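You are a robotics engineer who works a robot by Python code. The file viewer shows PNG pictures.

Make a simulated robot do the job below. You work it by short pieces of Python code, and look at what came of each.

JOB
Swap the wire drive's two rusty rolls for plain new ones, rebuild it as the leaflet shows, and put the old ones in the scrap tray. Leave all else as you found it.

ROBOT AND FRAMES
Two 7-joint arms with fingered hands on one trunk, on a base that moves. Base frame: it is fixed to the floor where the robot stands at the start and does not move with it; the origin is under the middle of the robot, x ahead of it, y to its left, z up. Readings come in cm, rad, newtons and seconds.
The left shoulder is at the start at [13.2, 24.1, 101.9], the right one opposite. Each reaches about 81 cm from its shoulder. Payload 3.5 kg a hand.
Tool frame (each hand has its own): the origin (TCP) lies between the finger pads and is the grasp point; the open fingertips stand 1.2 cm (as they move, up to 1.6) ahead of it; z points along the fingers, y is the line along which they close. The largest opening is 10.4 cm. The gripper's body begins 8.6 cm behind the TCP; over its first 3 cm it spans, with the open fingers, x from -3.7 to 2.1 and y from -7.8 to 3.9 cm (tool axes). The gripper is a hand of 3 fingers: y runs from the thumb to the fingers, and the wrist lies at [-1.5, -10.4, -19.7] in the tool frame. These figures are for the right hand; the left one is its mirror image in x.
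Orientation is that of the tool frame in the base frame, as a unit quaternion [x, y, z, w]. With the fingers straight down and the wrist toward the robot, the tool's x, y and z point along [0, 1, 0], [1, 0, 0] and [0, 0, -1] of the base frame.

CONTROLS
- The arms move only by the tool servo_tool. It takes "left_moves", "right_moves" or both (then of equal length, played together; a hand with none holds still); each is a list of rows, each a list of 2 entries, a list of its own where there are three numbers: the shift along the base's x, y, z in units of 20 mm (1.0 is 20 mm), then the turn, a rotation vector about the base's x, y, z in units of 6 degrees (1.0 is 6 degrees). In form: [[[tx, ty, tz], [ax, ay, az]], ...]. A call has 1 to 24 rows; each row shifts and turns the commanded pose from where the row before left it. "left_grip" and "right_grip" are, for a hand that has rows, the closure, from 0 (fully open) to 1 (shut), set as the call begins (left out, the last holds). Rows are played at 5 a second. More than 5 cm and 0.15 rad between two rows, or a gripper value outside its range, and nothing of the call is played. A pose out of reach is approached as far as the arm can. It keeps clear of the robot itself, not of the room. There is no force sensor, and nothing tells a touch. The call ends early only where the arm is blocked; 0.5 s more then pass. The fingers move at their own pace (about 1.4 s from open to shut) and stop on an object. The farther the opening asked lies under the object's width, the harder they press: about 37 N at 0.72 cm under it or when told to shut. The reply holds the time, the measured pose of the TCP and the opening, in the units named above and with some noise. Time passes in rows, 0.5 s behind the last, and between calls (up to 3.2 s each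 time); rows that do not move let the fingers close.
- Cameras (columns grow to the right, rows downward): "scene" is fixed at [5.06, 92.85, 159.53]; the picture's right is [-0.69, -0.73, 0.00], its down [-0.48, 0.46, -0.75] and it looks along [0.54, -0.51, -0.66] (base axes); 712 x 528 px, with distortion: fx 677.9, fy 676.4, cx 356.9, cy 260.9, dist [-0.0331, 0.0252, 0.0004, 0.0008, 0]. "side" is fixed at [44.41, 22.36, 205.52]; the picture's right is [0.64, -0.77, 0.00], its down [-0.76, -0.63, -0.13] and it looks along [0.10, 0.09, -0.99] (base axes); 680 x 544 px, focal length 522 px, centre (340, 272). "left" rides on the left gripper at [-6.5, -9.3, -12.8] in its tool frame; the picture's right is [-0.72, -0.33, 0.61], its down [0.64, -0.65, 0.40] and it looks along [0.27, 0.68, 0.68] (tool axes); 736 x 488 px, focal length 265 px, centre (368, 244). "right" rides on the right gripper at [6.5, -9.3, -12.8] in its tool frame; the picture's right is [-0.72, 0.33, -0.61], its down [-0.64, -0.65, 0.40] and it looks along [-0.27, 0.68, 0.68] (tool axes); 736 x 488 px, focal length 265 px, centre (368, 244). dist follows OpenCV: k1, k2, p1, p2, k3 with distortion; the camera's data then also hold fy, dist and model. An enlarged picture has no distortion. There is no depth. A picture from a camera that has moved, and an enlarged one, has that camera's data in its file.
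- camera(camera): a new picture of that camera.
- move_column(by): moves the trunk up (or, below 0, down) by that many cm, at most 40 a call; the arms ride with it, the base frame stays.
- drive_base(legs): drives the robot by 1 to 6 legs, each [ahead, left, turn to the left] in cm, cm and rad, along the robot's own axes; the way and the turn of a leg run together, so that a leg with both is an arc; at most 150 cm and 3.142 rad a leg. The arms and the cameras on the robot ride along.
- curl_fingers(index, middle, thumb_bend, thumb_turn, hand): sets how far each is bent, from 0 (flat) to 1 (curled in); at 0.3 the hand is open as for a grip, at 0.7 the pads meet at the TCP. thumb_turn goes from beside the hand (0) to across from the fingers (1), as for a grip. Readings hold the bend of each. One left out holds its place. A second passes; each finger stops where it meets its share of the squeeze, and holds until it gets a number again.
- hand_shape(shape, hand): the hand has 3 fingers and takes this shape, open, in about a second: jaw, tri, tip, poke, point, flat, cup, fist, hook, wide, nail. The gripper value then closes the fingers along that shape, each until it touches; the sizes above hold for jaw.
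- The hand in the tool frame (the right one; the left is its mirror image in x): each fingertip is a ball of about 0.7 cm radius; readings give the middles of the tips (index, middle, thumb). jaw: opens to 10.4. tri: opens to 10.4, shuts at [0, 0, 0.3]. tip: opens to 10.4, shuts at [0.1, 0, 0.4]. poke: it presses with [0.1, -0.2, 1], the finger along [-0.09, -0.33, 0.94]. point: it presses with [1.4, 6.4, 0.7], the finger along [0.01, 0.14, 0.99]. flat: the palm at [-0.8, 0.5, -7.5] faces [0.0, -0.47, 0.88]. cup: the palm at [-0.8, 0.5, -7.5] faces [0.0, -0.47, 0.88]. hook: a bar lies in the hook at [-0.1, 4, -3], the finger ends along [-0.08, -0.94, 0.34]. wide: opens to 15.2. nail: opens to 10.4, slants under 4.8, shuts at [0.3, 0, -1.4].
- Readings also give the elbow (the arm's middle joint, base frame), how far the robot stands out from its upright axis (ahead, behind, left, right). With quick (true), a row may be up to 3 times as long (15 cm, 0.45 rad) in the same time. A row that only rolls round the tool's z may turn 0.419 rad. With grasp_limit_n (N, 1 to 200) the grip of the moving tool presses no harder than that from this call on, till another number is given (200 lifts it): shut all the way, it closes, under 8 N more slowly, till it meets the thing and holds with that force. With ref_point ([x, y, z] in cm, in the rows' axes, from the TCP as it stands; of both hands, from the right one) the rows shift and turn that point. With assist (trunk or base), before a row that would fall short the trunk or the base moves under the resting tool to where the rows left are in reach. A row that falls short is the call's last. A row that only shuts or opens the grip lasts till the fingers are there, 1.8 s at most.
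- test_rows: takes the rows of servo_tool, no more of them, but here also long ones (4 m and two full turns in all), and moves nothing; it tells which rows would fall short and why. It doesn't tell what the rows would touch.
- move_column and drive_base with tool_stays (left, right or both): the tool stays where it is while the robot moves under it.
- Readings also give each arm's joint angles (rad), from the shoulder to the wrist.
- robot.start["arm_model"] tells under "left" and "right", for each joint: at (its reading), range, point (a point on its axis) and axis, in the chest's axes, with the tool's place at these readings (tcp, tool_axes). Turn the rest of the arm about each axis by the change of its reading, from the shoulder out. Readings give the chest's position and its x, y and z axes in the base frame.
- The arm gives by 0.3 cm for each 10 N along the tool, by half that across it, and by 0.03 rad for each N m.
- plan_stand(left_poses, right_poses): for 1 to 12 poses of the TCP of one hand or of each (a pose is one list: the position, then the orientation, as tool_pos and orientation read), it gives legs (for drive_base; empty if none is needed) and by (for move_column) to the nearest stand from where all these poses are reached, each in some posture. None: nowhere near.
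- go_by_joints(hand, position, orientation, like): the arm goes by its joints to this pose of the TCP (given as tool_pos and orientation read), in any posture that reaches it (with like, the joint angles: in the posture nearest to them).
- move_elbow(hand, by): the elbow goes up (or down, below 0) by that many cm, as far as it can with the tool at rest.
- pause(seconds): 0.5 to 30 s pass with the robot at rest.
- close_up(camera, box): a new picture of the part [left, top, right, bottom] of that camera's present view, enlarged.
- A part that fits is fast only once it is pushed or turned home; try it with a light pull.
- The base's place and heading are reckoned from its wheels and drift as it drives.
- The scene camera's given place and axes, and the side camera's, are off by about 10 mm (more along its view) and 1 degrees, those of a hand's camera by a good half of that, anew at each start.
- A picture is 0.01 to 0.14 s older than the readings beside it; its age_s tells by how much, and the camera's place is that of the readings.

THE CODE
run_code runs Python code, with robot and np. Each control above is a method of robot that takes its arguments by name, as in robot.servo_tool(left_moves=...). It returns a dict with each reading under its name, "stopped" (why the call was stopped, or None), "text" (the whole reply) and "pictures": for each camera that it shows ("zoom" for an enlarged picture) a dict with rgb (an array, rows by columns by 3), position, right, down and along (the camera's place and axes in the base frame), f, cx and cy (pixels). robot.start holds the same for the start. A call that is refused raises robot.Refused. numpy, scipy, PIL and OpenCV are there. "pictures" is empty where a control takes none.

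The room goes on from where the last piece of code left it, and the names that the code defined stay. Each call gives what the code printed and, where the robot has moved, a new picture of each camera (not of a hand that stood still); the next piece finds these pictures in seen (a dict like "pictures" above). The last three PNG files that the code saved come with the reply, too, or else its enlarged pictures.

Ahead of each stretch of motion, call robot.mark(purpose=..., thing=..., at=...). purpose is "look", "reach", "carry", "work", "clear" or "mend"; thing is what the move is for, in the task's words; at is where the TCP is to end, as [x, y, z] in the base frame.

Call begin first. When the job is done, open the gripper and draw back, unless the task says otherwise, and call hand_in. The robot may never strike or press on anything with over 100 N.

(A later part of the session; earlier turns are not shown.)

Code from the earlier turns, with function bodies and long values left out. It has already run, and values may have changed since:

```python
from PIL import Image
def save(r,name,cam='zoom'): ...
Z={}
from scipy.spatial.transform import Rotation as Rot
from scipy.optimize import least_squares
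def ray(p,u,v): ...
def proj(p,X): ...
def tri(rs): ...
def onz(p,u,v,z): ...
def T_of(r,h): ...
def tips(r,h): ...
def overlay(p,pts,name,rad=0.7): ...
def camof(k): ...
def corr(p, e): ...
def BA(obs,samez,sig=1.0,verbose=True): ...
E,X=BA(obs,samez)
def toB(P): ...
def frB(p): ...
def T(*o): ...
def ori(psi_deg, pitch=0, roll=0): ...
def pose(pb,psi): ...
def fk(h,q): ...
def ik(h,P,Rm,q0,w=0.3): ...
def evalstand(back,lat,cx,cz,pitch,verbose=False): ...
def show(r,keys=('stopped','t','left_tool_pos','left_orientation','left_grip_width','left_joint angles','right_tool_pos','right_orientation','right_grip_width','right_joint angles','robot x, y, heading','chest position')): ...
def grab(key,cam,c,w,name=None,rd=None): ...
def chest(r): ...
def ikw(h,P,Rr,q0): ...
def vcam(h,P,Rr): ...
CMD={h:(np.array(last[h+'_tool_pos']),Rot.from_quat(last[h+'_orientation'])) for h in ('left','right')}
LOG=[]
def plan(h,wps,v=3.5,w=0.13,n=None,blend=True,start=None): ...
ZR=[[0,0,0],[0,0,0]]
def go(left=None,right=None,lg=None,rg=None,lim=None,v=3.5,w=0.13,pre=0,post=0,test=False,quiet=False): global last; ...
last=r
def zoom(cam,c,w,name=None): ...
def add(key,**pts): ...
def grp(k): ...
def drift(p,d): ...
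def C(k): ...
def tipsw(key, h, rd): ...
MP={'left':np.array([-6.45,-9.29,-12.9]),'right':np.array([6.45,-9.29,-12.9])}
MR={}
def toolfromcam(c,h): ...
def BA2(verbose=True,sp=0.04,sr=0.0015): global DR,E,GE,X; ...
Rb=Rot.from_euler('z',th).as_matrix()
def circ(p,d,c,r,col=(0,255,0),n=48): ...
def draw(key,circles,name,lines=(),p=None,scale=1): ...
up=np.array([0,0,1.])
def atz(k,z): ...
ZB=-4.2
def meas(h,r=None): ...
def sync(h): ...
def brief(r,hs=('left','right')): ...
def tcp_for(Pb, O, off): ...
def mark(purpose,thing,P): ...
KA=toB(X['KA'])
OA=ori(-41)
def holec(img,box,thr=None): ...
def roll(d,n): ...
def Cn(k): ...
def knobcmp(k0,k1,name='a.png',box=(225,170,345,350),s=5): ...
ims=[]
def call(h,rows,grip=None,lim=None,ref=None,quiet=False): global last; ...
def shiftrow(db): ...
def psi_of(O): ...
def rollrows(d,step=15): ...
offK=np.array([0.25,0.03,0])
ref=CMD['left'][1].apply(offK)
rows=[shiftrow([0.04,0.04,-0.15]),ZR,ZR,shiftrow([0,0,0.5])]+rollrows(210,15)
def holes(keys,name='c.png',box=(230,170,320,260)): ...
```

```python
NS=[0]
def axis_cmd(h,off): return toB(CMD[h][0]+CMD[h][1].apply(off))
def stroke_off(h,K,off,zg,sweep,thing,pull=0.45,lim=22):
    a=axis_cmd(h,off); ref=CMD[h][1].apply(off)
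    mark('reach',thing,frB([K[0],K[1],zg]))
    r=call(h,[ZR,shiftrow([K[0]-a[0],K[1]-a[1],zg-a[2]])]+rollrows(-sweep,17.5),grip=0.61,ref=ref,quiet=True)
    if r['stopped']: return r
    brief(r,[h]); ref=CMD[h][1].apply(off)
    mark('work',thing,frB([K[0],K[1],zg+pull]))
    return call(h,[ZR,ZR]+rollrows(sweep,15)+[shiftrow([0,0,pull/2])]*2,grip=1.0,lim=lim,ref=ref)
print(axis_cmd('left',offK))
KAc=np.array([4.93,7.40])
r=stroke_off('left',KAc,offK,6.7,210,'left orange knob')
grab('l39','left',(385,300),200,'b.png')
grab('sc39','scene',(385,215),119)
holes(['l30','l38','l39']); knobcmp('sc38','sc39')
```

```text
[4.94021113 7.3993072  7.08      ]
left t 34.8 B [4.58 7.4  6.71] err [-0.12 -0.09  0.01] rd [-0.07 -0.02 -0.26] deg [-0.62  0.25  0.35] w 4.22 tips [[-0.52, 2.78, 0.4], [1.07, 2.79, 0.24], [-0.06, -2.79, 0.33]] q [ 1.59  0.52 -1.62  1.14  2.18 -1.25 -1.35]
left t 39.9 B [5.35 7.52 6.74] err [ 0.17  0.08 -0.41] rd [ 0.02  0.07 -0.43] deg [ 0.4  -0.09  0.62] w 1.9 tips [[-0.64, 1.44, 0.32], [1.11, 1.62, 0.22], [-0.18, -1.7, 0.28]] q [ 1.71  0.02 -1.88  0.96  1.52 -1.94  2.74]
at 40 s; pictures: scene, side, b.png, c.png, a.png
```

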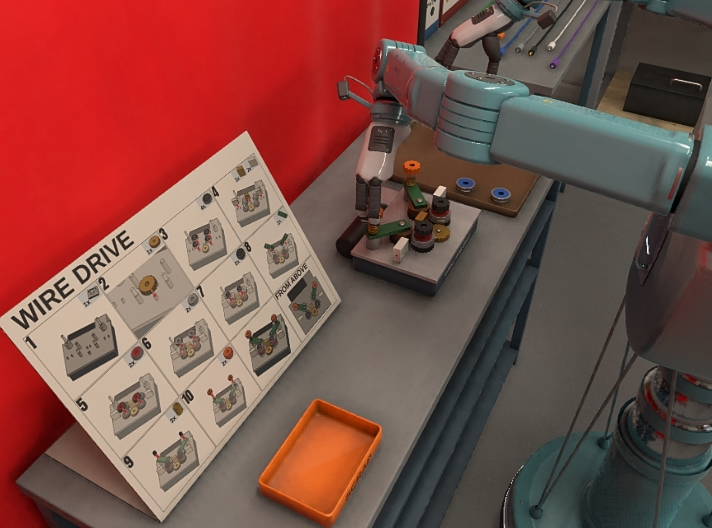

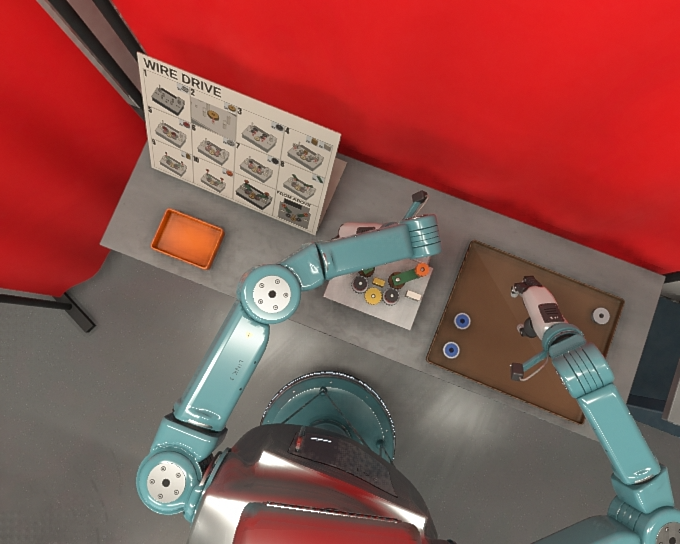

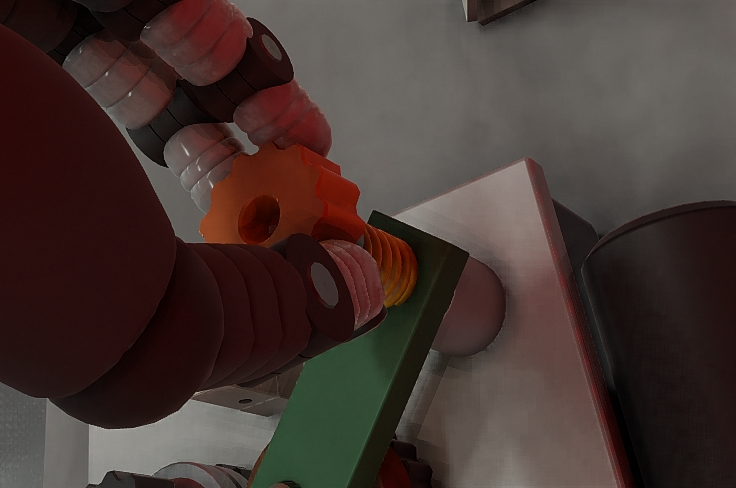

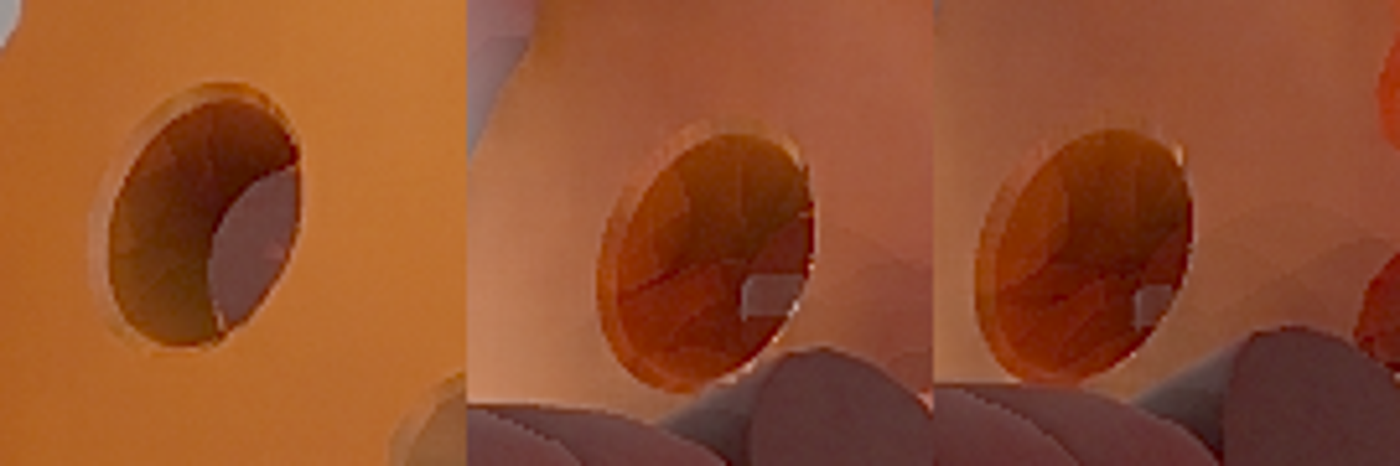

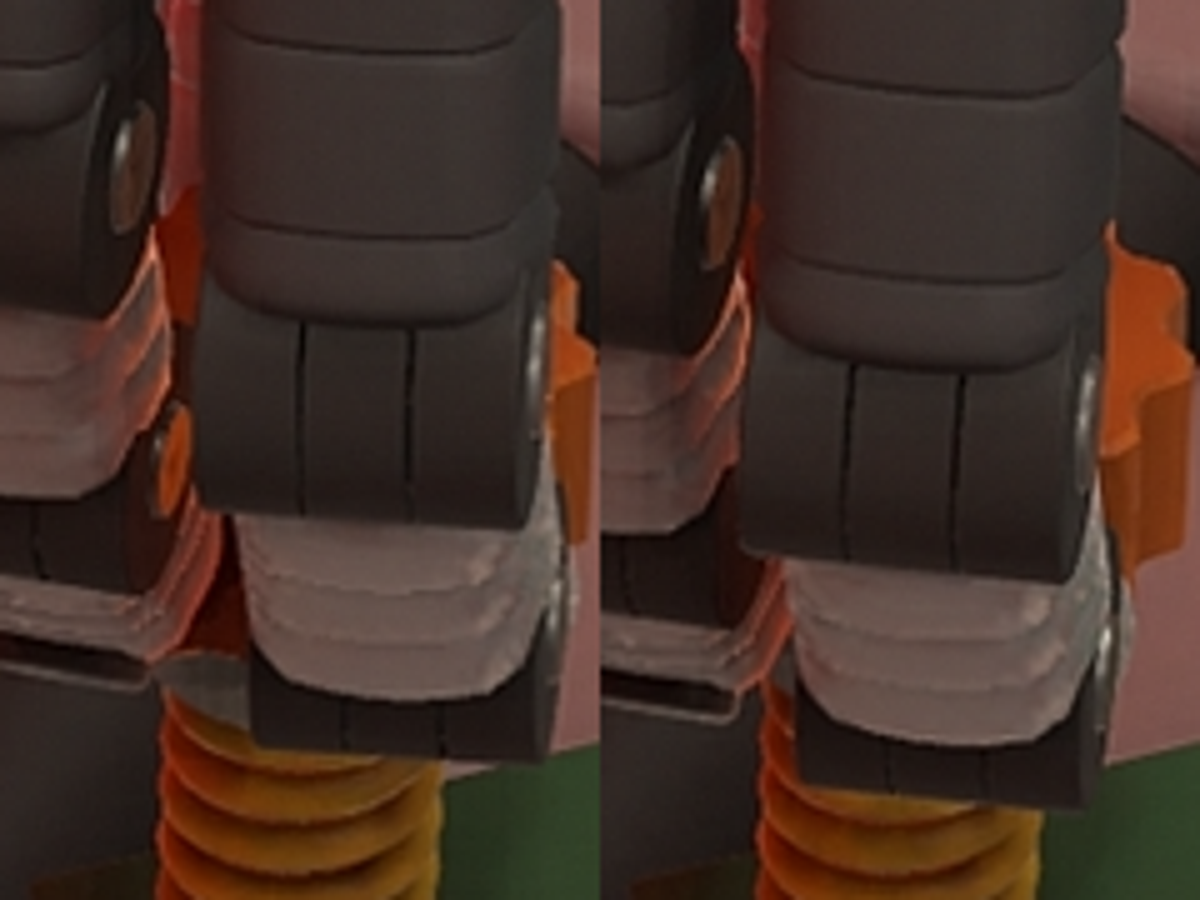

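```python
r=stroke_off('left',KAc,offK,6.77,210,'left orange knob')
grab('l40','left',(385,300),200,'b.png')
grab('sc40','scene',(385,215),119)
holes(['l30','l39','l40'])
```

```text
left t 44.6 B [4.69 7.57 6.73] err [-0.01  0.08 -0.04] rd [-0.19 -0.08 -0.04] deg [-0.42  0.01  0.19] w 3.97 tips [[-0.62, 2.65, 0.39], [1.09, 2.77, 0.45], [-0.01, -2.77, 0.33]] q [ 1.57  0.52 -1.61  1.14  2.17 -1.25 -1.35]
left t 49.2 B [5.37 7.54 6.79] err [ 0.19  0.1  -0.43] rd [ 0.    0.01 -0.48] deg [0.47 0.1  0.49] w 1.61 tips [[-0.67, 1.27, 0.42], [1.21, 1.62, 0.41], [-0.29, -1.77, 0.29]] q [ 1.7   0.02 -1.86  0.95  1.5  -1.95  2.73]
at 49 s; pictures: scene, side, b.png, c.png
```

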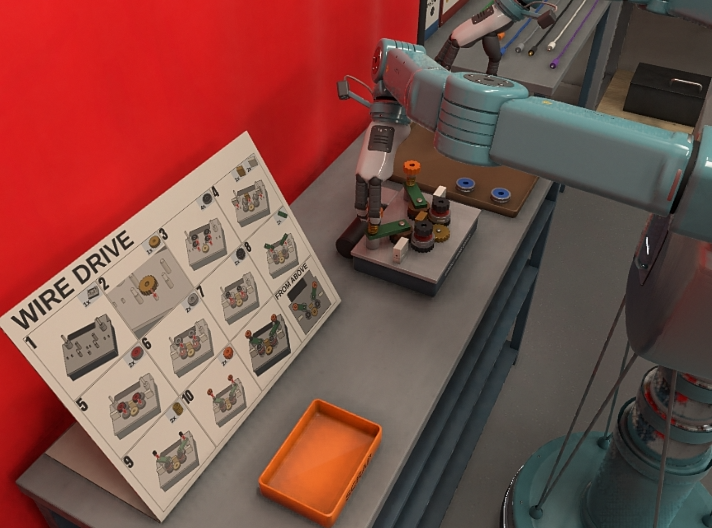

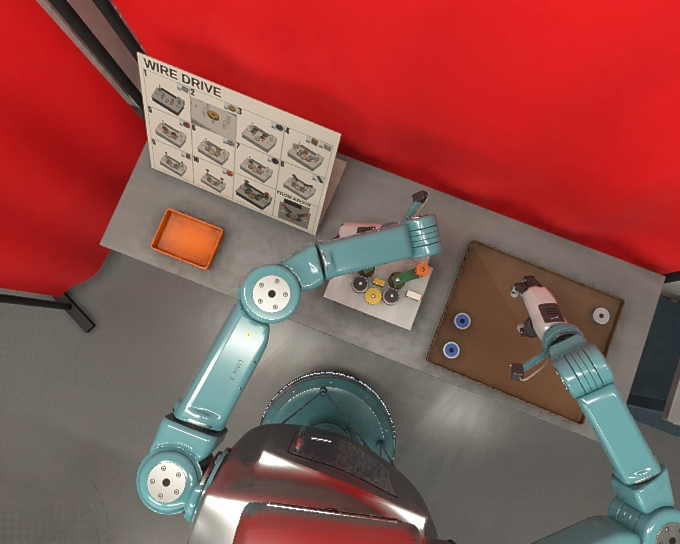

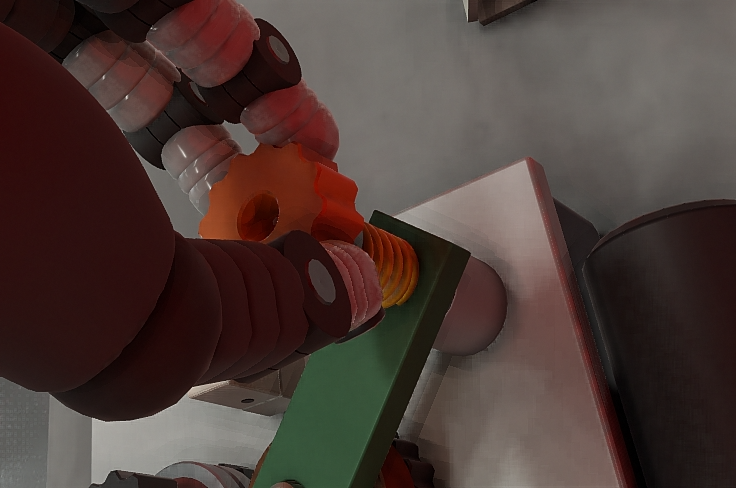

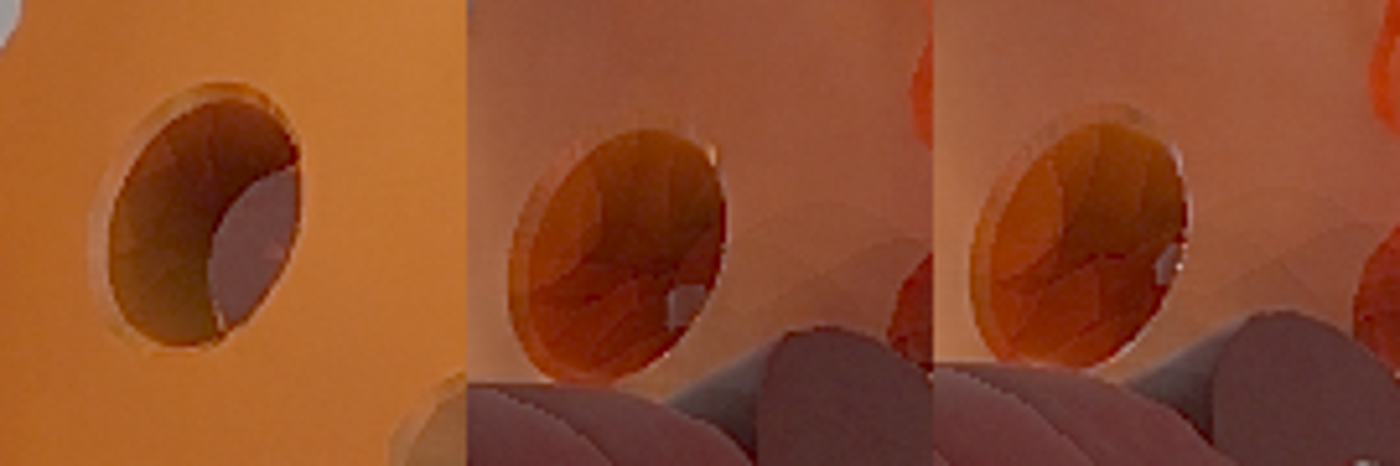

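```python
def zerr(h):
    P,O=meas(h); P2,_=T_of(last,h); return (P[2]+P2[2])/2-CMD[h][0][2]
totA=776
for i in range(2):
    r=stroke_off('left',KAc,offK,6.68+0.125*(totA-420)/360,210,'left orange knob'); totA+=210
    print(totA,'zerr',round(zerr('left'),2))
    if r['stopped'] or zerr('left')>-0.25: break
grab('l41','left',(385,300),200,'b.png')
grab('sc41','scene',(385,215),119)
holes(['l30','l40','l41']); knobcmp('sc40','sc41')
```

```text
left t 53.7 B [4.54 7.37 6.85] err [-0.16 -0.12  0.05] rd [-0.22  0.01 -0.18] deg [-0.68  0.1   0.12] w 4.11 tips [[-0.64, 2.73, 0.37], [1.08, 2.81, 0.41], [0.04, -2.78, 0.35]] q [ 1.59  0.52 -1.62  1.15  2.18 -1.25 -1.35]
left t 58.8 B [5.38 7.63 7.02] err [ 0.2   0.19 -0.23] rd [-0.01  0.03 -0.37] deg [ 0.4  -0.02  0.45] w 1.75 tips [[-0.69, 1.37, 0.45], [1.08, 1.67, 0.39], [-0.04, -1.83, 0.25]] q [ 1.7   0.03 -1.87  0.96  1.5  -1.94  2.74]
986 zerr -0.3
left t 63.3 B [4.55 7.38 6.79] err [-0.15 -0.11 -0.09] rd [-0.37  0.01 -0.03] deg [-0.57  0.35  0.11] w 3.9 tips [[-0.59, 2.84, 0.38], [1.11, 2.78, 0.37], [-0.06, -2.83, 0.24]] q [ 1.58  0.52 -1.61  1.14  2.17 -1.26 -1.35]
left t 68.0 B [5.36 7.5  7.25] err [ 0.19  0.06 -0.08] rd [-0.01  0.06 -0.18] deg [ 0.45 -0.12  0.45] w 1.96 tips [[-0.69, 1.43, 0.26], [1.11, 1.58, 0.34], [-0.01, -1.74, 0.28]] q [ 1.7   0.03 -1.86  0.96  1.5  -1.95  2.74]
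1196 zerr -0.13
at 68 s; pictures: scene, left, side, b.png, c.png, a.png
```

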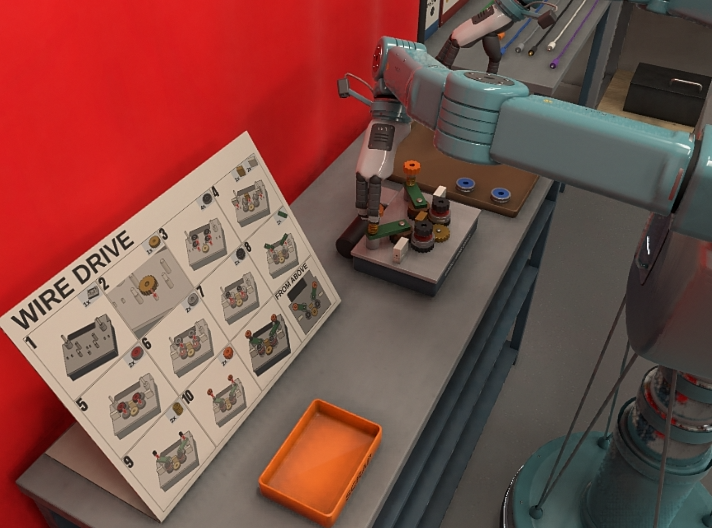

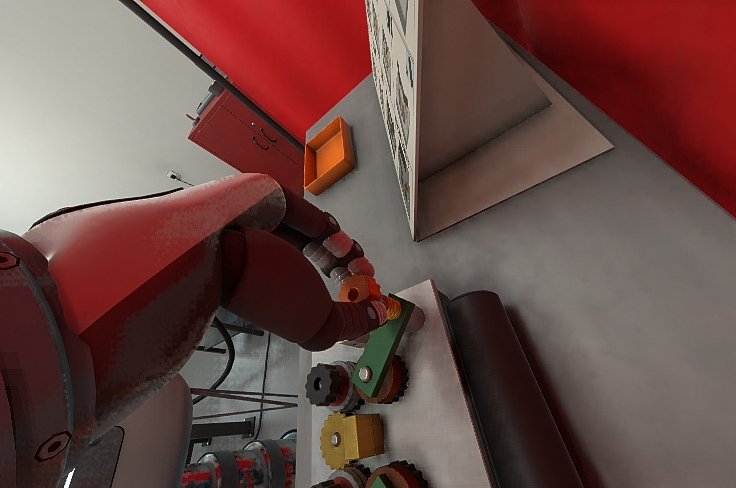

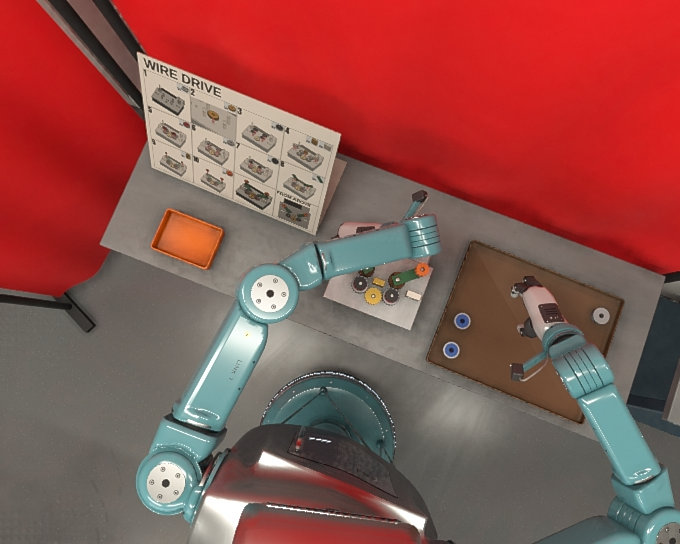

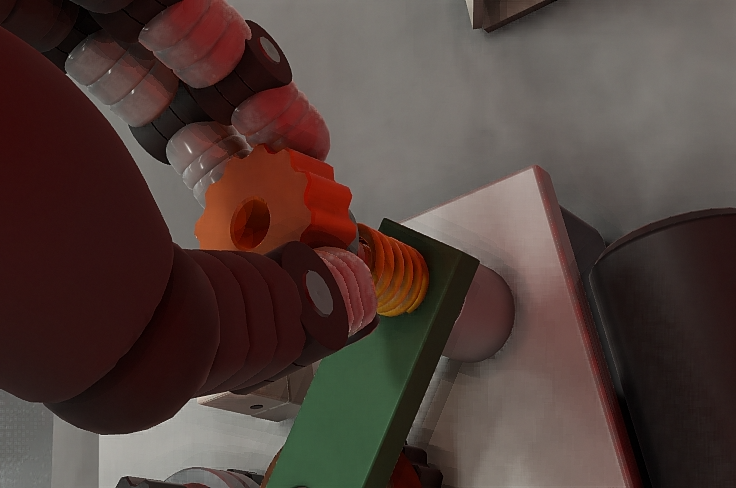

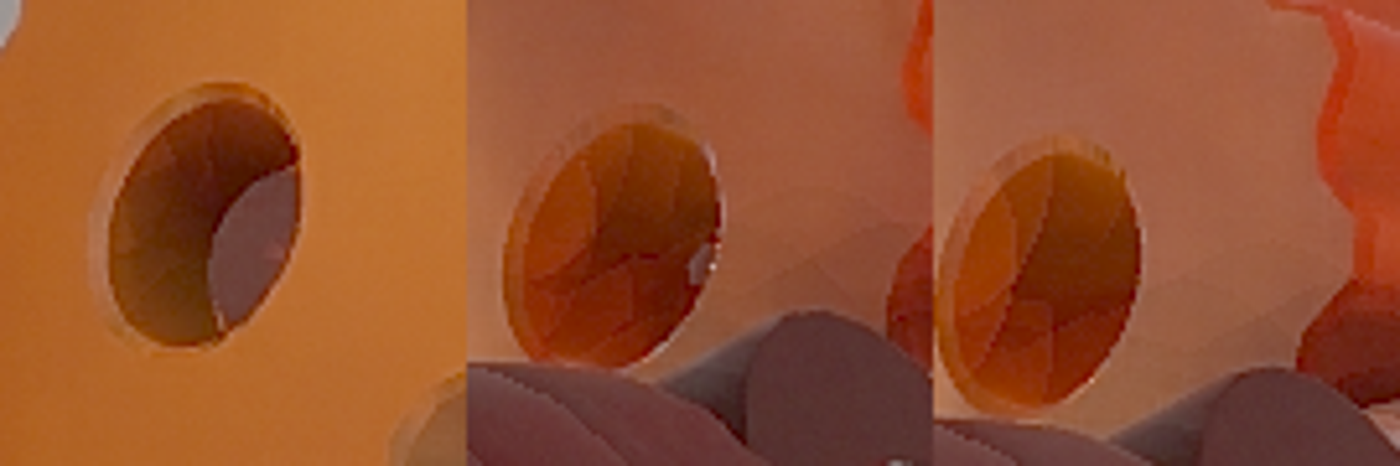

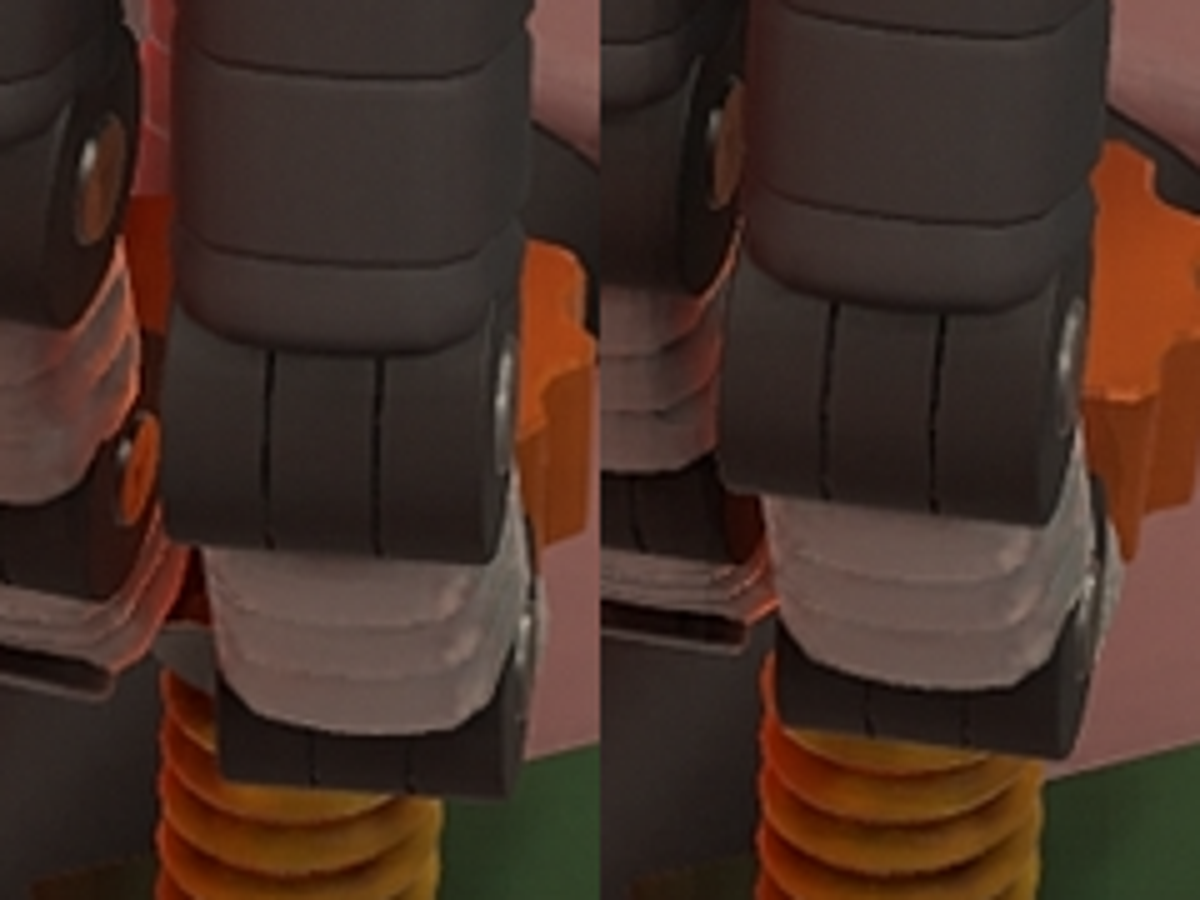

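```python
grab('l42','left',(365,295),123)
def gam(a,g=0.6): return (255*(a/255.)**g).astype(np.uint8)
def show2(key,name,g=0.6,s=2): 
    a=gam(Z[key]['rgb'],g); Image.fromarray(a).resize((a.shape[1]*s,a.shape[0]*s),Image.BICUBIC).save(name)
show2('l42','a.png')
grab('r32','right',(130,40),123); show2('r32','b.png',0.8)
```

```text
at 68 s; pictures: a.png, b.png
```

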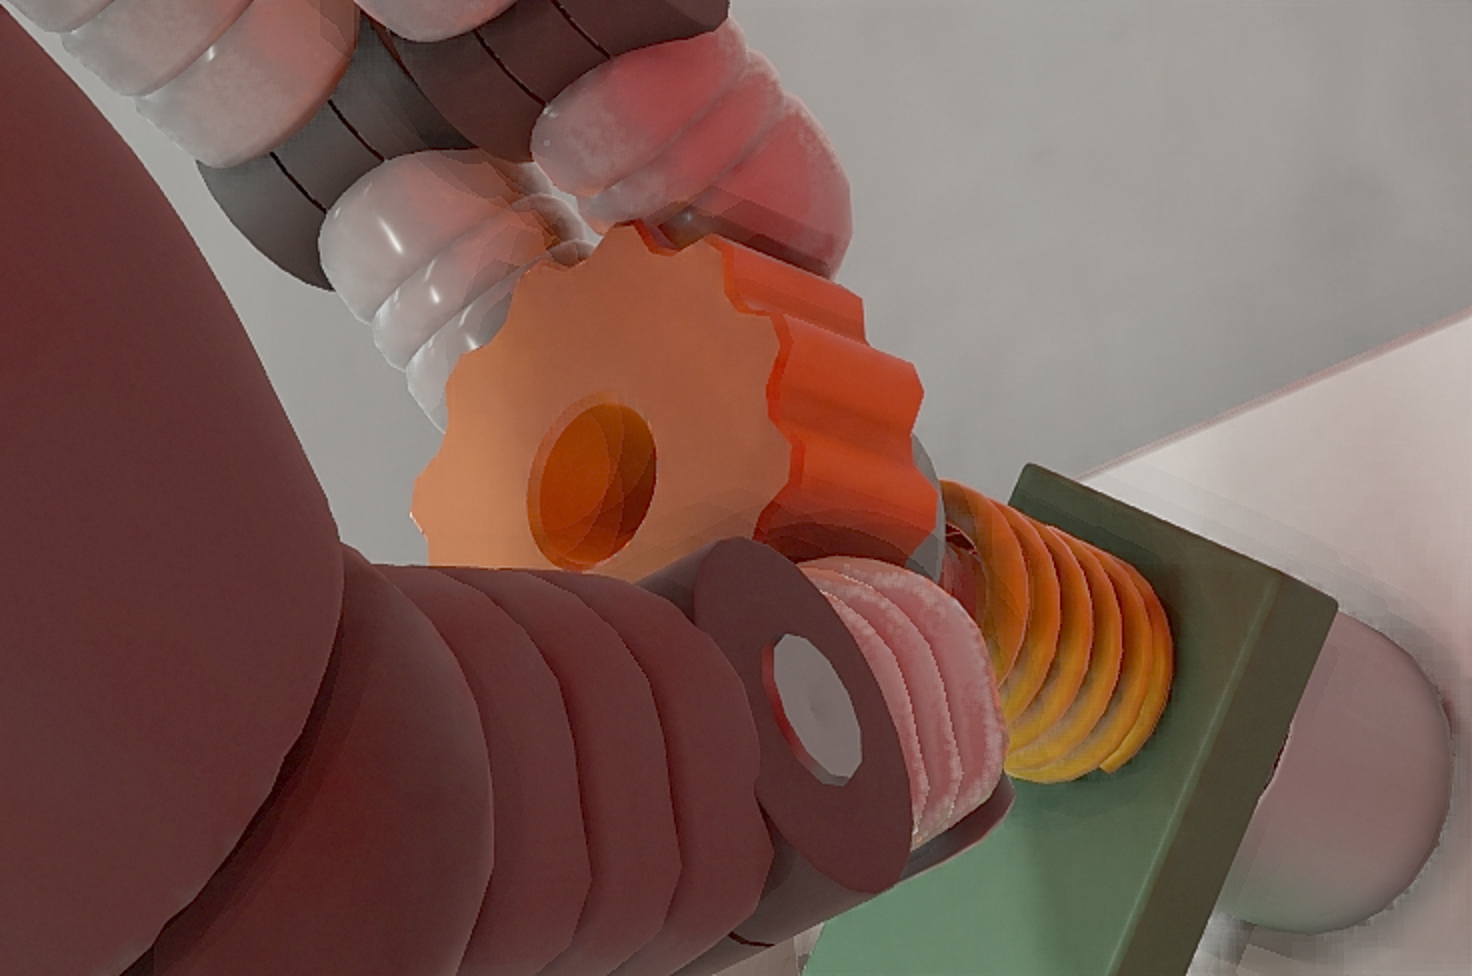

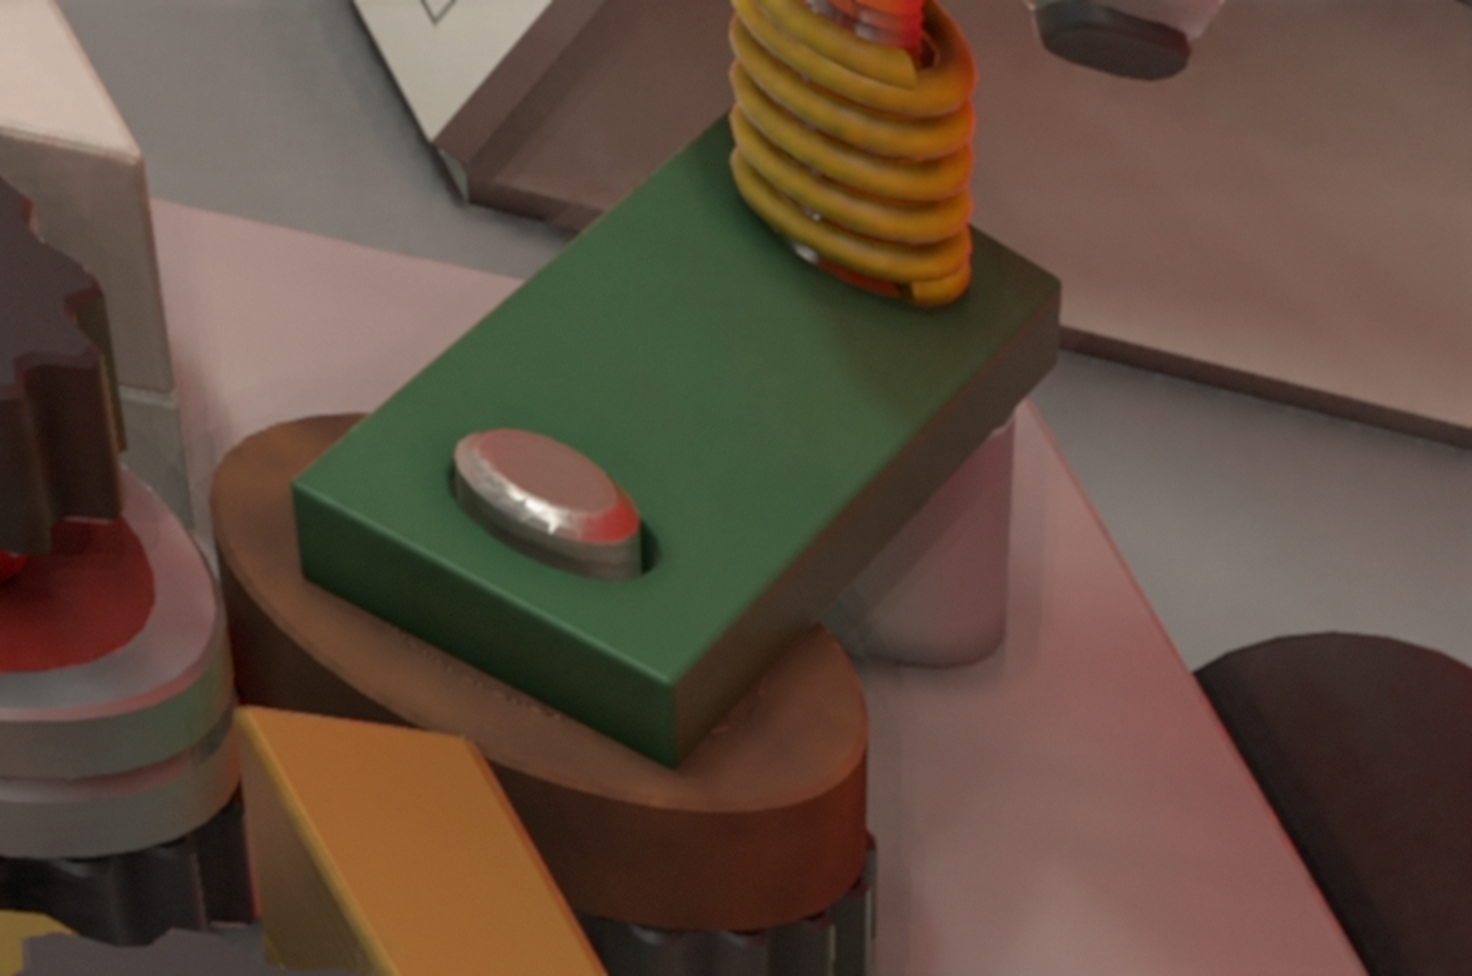

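```python
def toolcam(key):
    # the picture's camera in the tool frame (calibrated)
    h=camof(key); p=dict(Z[key]); p['position']=MP[h].copy(); p['right'],p['down'],p['along']=MR[h].T
    return corr(p,E[h])
def fitknob(key,top,hole,bot=(),s=2,R=1.40,x0=None,sgn=1):
    p=toolcam(key)
    def model(x):
        Rk=Rot.from_rotvec([x[3],x[4],0])
        f=lambda i,r,z: x[:3]+Rk.apply([r*np.cos(x[5]+sgn*i*np.pi/6),r*np.sin(x[5]+sgn*i*np.pi/6),z])
        return [f(i,R,0) for i,_ in top]+[x[:3]]+[f(i,1.44,1.17) for i,_ in bot]
    uv=np.array([u for _,u in top]+[hole]+[u for _,u in bot])/s
    best=None
    for a0 in np.linspace(0,2*np.pi,8,endpoint=False):
        so=least_squares(lambda x:(proj(p,np.array(model(x))).T-uv).ravel(),[0.2,0,-0.5,0,0,a0])
        if best is None or so.cost<best.cost: best=so
    x=best.x; n=Rot.from_rotvec([x[3],x[4],0]).apply([0,0,1])
    print(key,'top centre (tool)',x[:3].round(2),'axis',n.round(3),'tilt',np.degrees(np.arccos(n[2])).round(1),'rms',np.sqrt(2*best.cost/len(best.fun)).round(2))
    return x[:3],n
top=[(0,(415,503)),(1,(457,366)),(2,(535,267)),(3,(623,226)),(4,(712,243)),(5,(772,320)),(6,(787,440)),(7,(752,552))]
c,n=fitknob('l42',top[:7],(594,484),bot=[(4,(858,298)),(5,(920,380)),(6,(938,497))])
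c,n=fitknob('l42',top[:7],(594,484))
P,O=meas('left'); print(toB(P+O.apply(c)).round(2),toB(P+O.apply(c+2.25*n)).round(2))
```

```text
l42 top centre (tool) [ 0.42 -0.08 -0.59] axis [-0.067 -0.029  0.997] tilt 4.2 rms 2.15
l42 top centre (tool) [ 0.33 -0.22 -0.76] axis [-0.079 -0.032  0.996] tilt 4.9 rms 2.25
[5.1  7.19 8.  ] [5.3  7.18 5.76]
at 68 s; pictures: none, as the robot has not moved
```

```python
P,O=CMD['left']
SKA=[-3,28.5]
Pk=frB([SKA[0],SKA[1],ZB+1.65+1.6])
W=[(P+2.2*up,O,0.5),(frB([3.5,11,11.5]),ori(60)),(frB([-1,24,7]),ori(0)),(Pk,ori(-15),2.5)]
go(left=W,w=0.145,test=True)
mark('carry','left orange knob',Pk)
r=go(left=W,w=0.145)
grab('l43','left',(365,295),123); show2('l43','a.png')
grab('sc43','scene',(345,320),119,'b.png')
```

```text
left 21 every row is in reach
left fingertips at the last pose, as now bent (base frame): [[50.5, 49.0, 88.2], [50.6, 50.7, 88.2], [47.4, 49.4, 88.3]]
left t 72.8 B [-3.06 28.49 -1.02] err [-0.06 -0.01 -0.07] rd [-0.21  0.   -0.24] deg [-0.06 -0.24  0.5 ] w 1.92 tips [[-0.69, 1.43, 0.26], [1.07, 1.73, 0.4], [-0.08, -1.57, 0.17]] q [ 1.8   1.31 -2.22  2.02  0.78 -0.57  0.91]
at 73 s; pictures: scene, left, side, a.png, b.png
```

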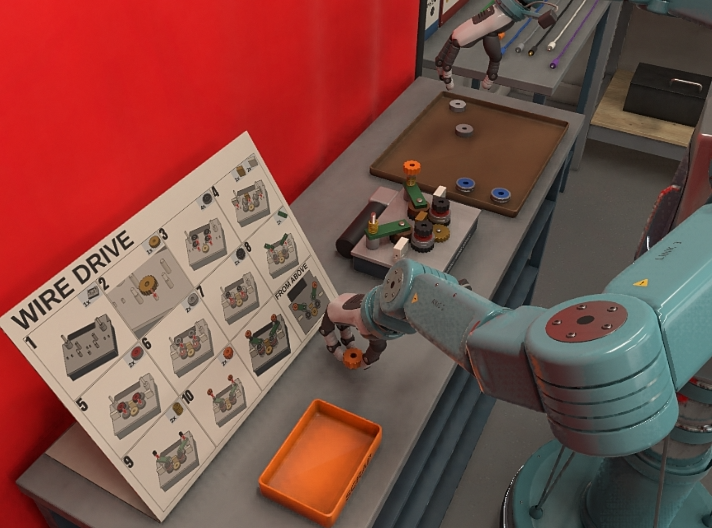

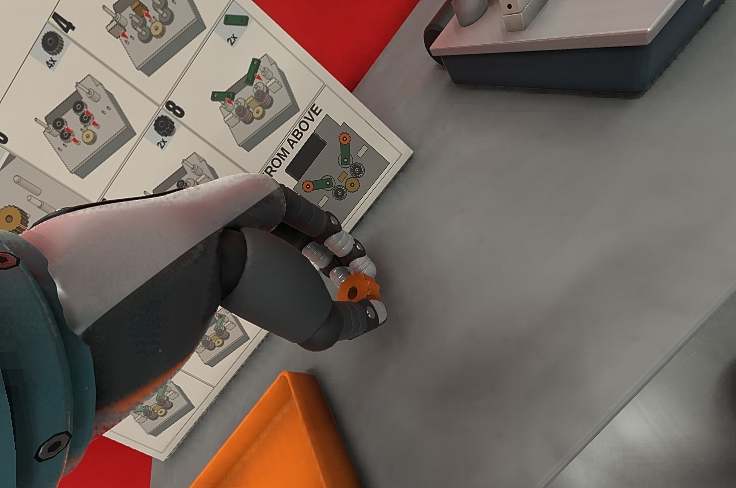

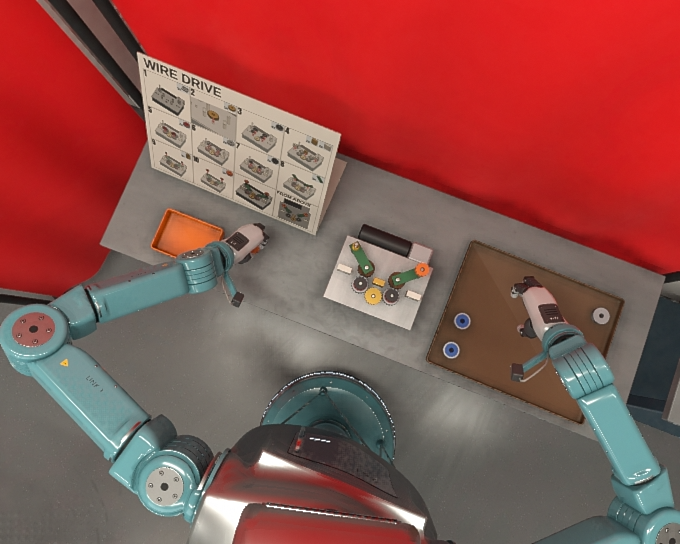

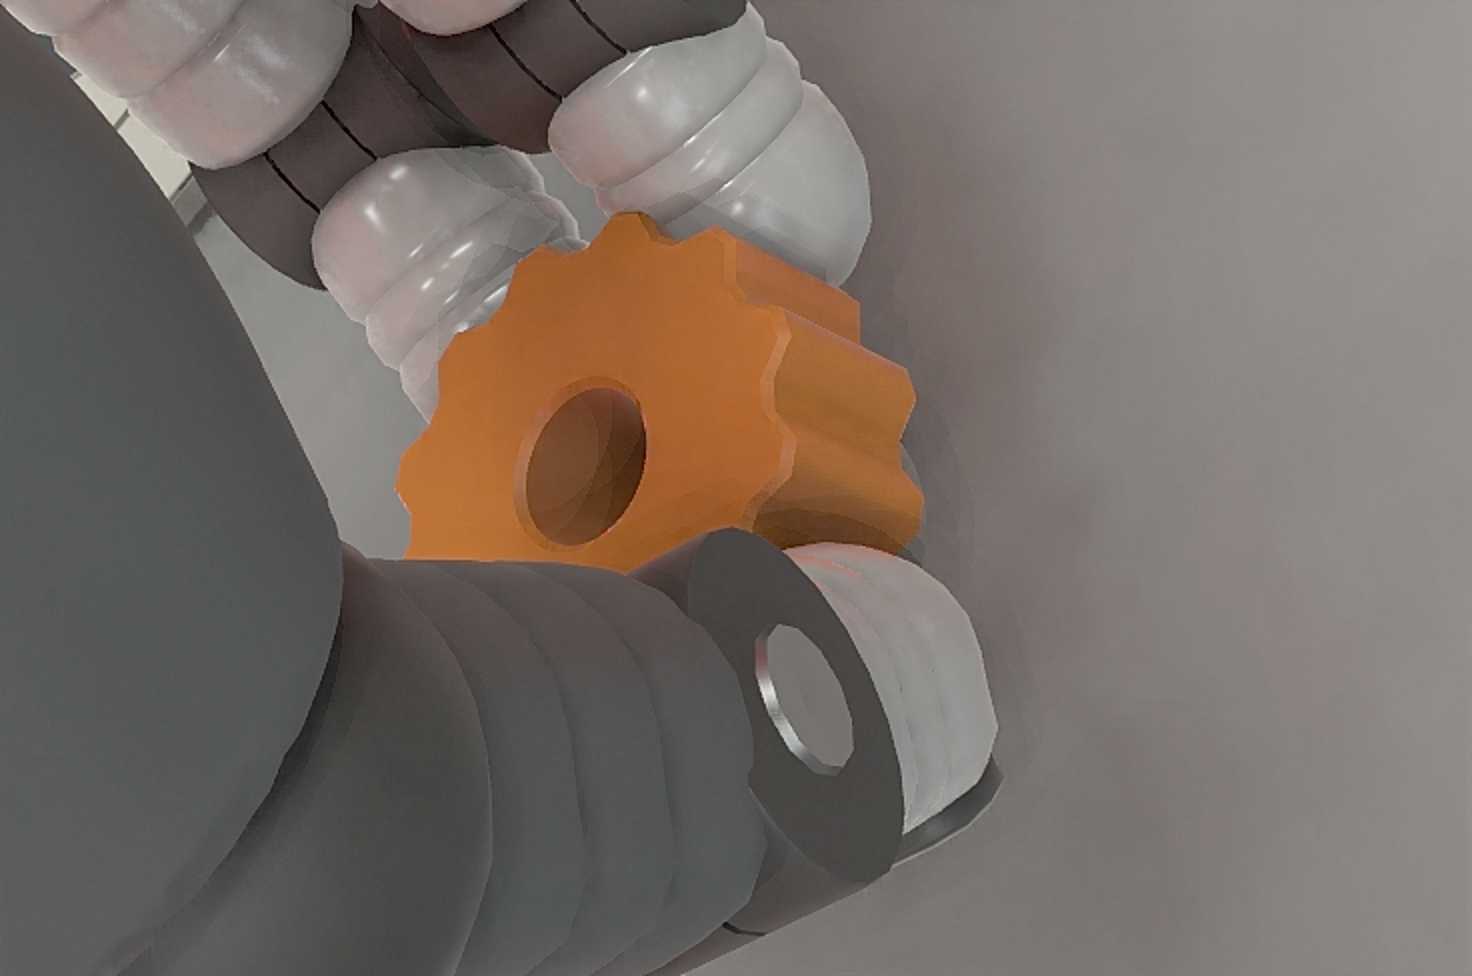

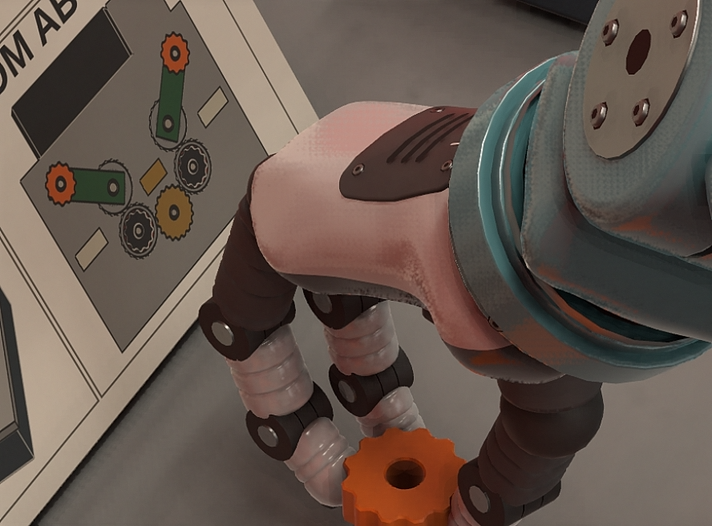

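```python
Pt,e=tri([ray(Cn('l43'),585/2,467/2),ray(Cn('sc43'),405,474)]); P,O=meas('left')
print('top',toB(Pt).round(2),e,'in tool',O.inv().apply(Pt-P).round(2))
top=[(0,(402,476)),(1,(447,350)),(2,(530,254)),(3,(625,217)),(4,(716,236)),(5,(776,322)),(6,(781,446))]
c,n=fitknob('l43',top,(585,467),bot=[(4,(855,300)),(5,(912,385)),(6,(922,508))])
grab('sc44','scene',(380,222),60)
cs=[(atz('KA',6.5),.33),(atz('KA',4.7),.62),(atz('KA',3.08),.75)]
draw('sc44',cs,'a.png',p=Cn('sc44'),scale=2)
grab('sd44','side',(385,275),113,'b.png')
grab('sc45','scene',(352,355),60,'c.png')
```

```text
top [-2.87 28.96 -0.51] [np.float64(0.02224565053847519), np.float64(0.02224565053846183)] in tool [ 0.5   0.07 -0.51]
l43 top centre (tool) [ 0.46  0.03 -0.59] axis [-0.015 -0.023  1.   ] tilt 1.6 rms 1.22
at 73 s; pictures: a.png, b.png, c.png
```

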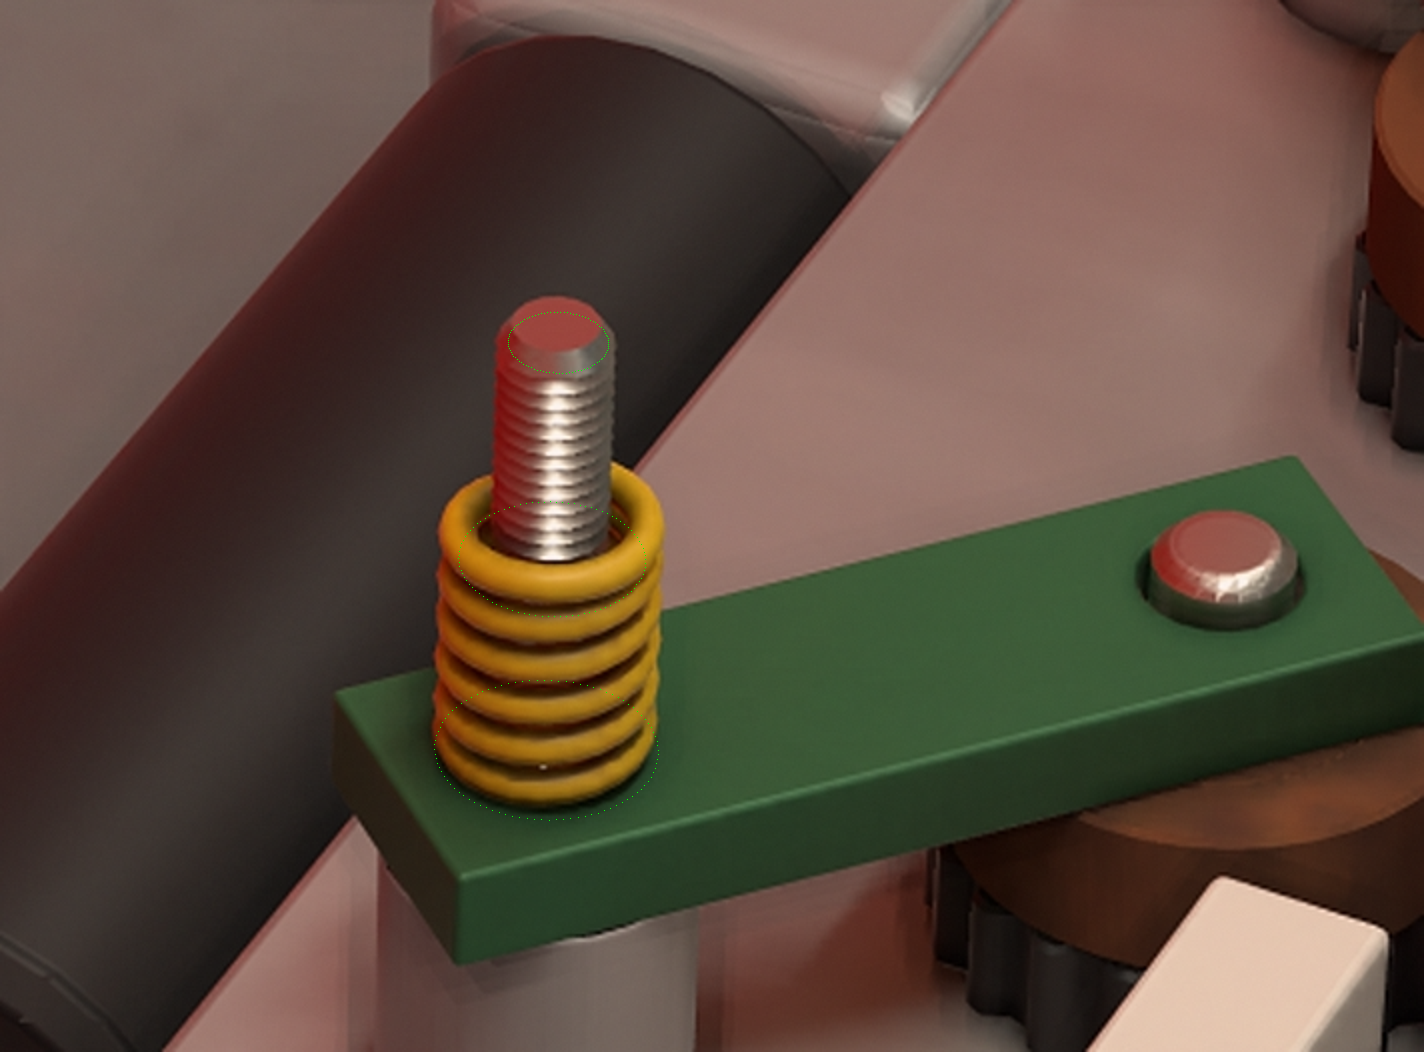

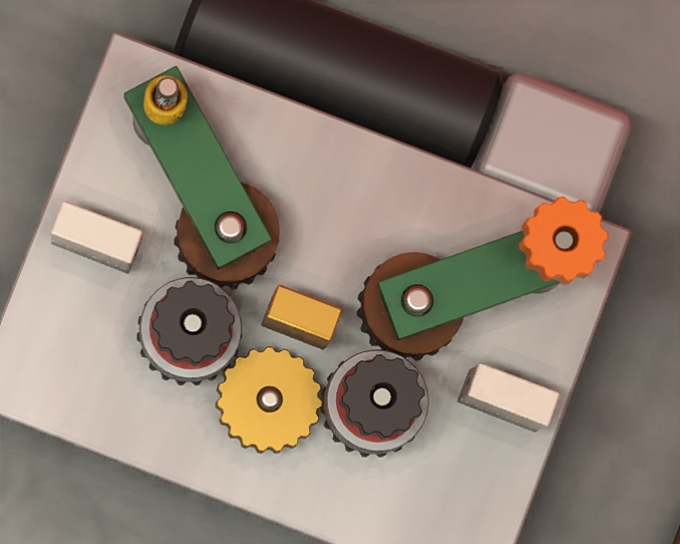

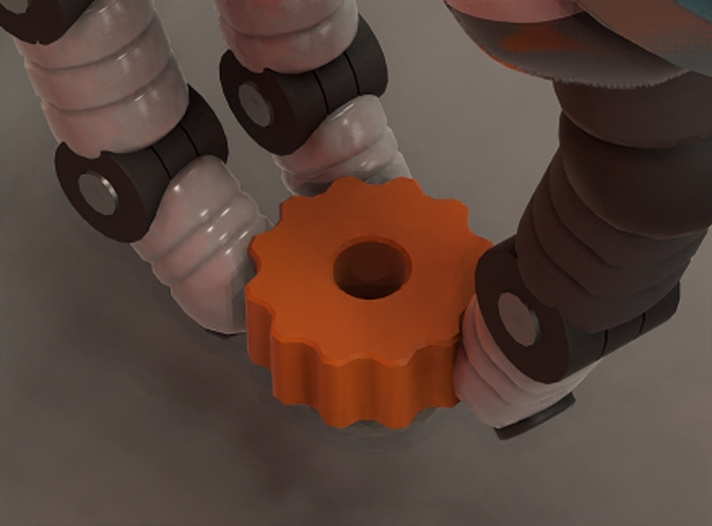

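```python
P,O=CMD['left']
mark('carry','left orange knob',P-1.62*up)
r=go(left=[(P-1.1*up,O,0.55),(P-1.62*up,O,0.2)])
grab('l45','left',(365,295),123); show2('l45','a.png')
relKA=CMD['left']
offS=np.array([0.25,0.03,0.35])
gS=tcp_for([KA[0],KA[1],4.2],OA,offS)
mark('clear','left orange knob',P+3*up)
r=go(left=[],lg=0.62,post=1)
grab('l46','left',(365,295),123); show2('l46','b.png')
```

```text
left t 74.2 B [-2.98 28.46 -2.6 ] err [ 0.02 -0.04 -0.03] rd [-0.08  0.16 -0.1 ] deg [-0.03 -0.13  0.55] w 1.92 tips [[-0.62, 1.38, 0.43], [1.08, 1.58, 0.28], [-0.18, -1.63, 0.14]] q [ 1.75  1.29 -2.21  1.99  0.72 -0.54  0.96]
left t 75.6 B [-2.99 28.45 -2.58] err [ 0.01 -0.05 -0.01] rd [-0.09  0.14 -0.08] deg [-0.04 -0.14  0.54] w 4.02 tips [[-0.59, 2.74, 0.38], [1.12, 2.67, 0.44], [-0.12, -2.66, 0.17]] q [ 1.75  1.29 -2.21  1.99  0.72 -0.54  0.96]
at 76 s; pictures: scene, left, side, a.png, b.png
```

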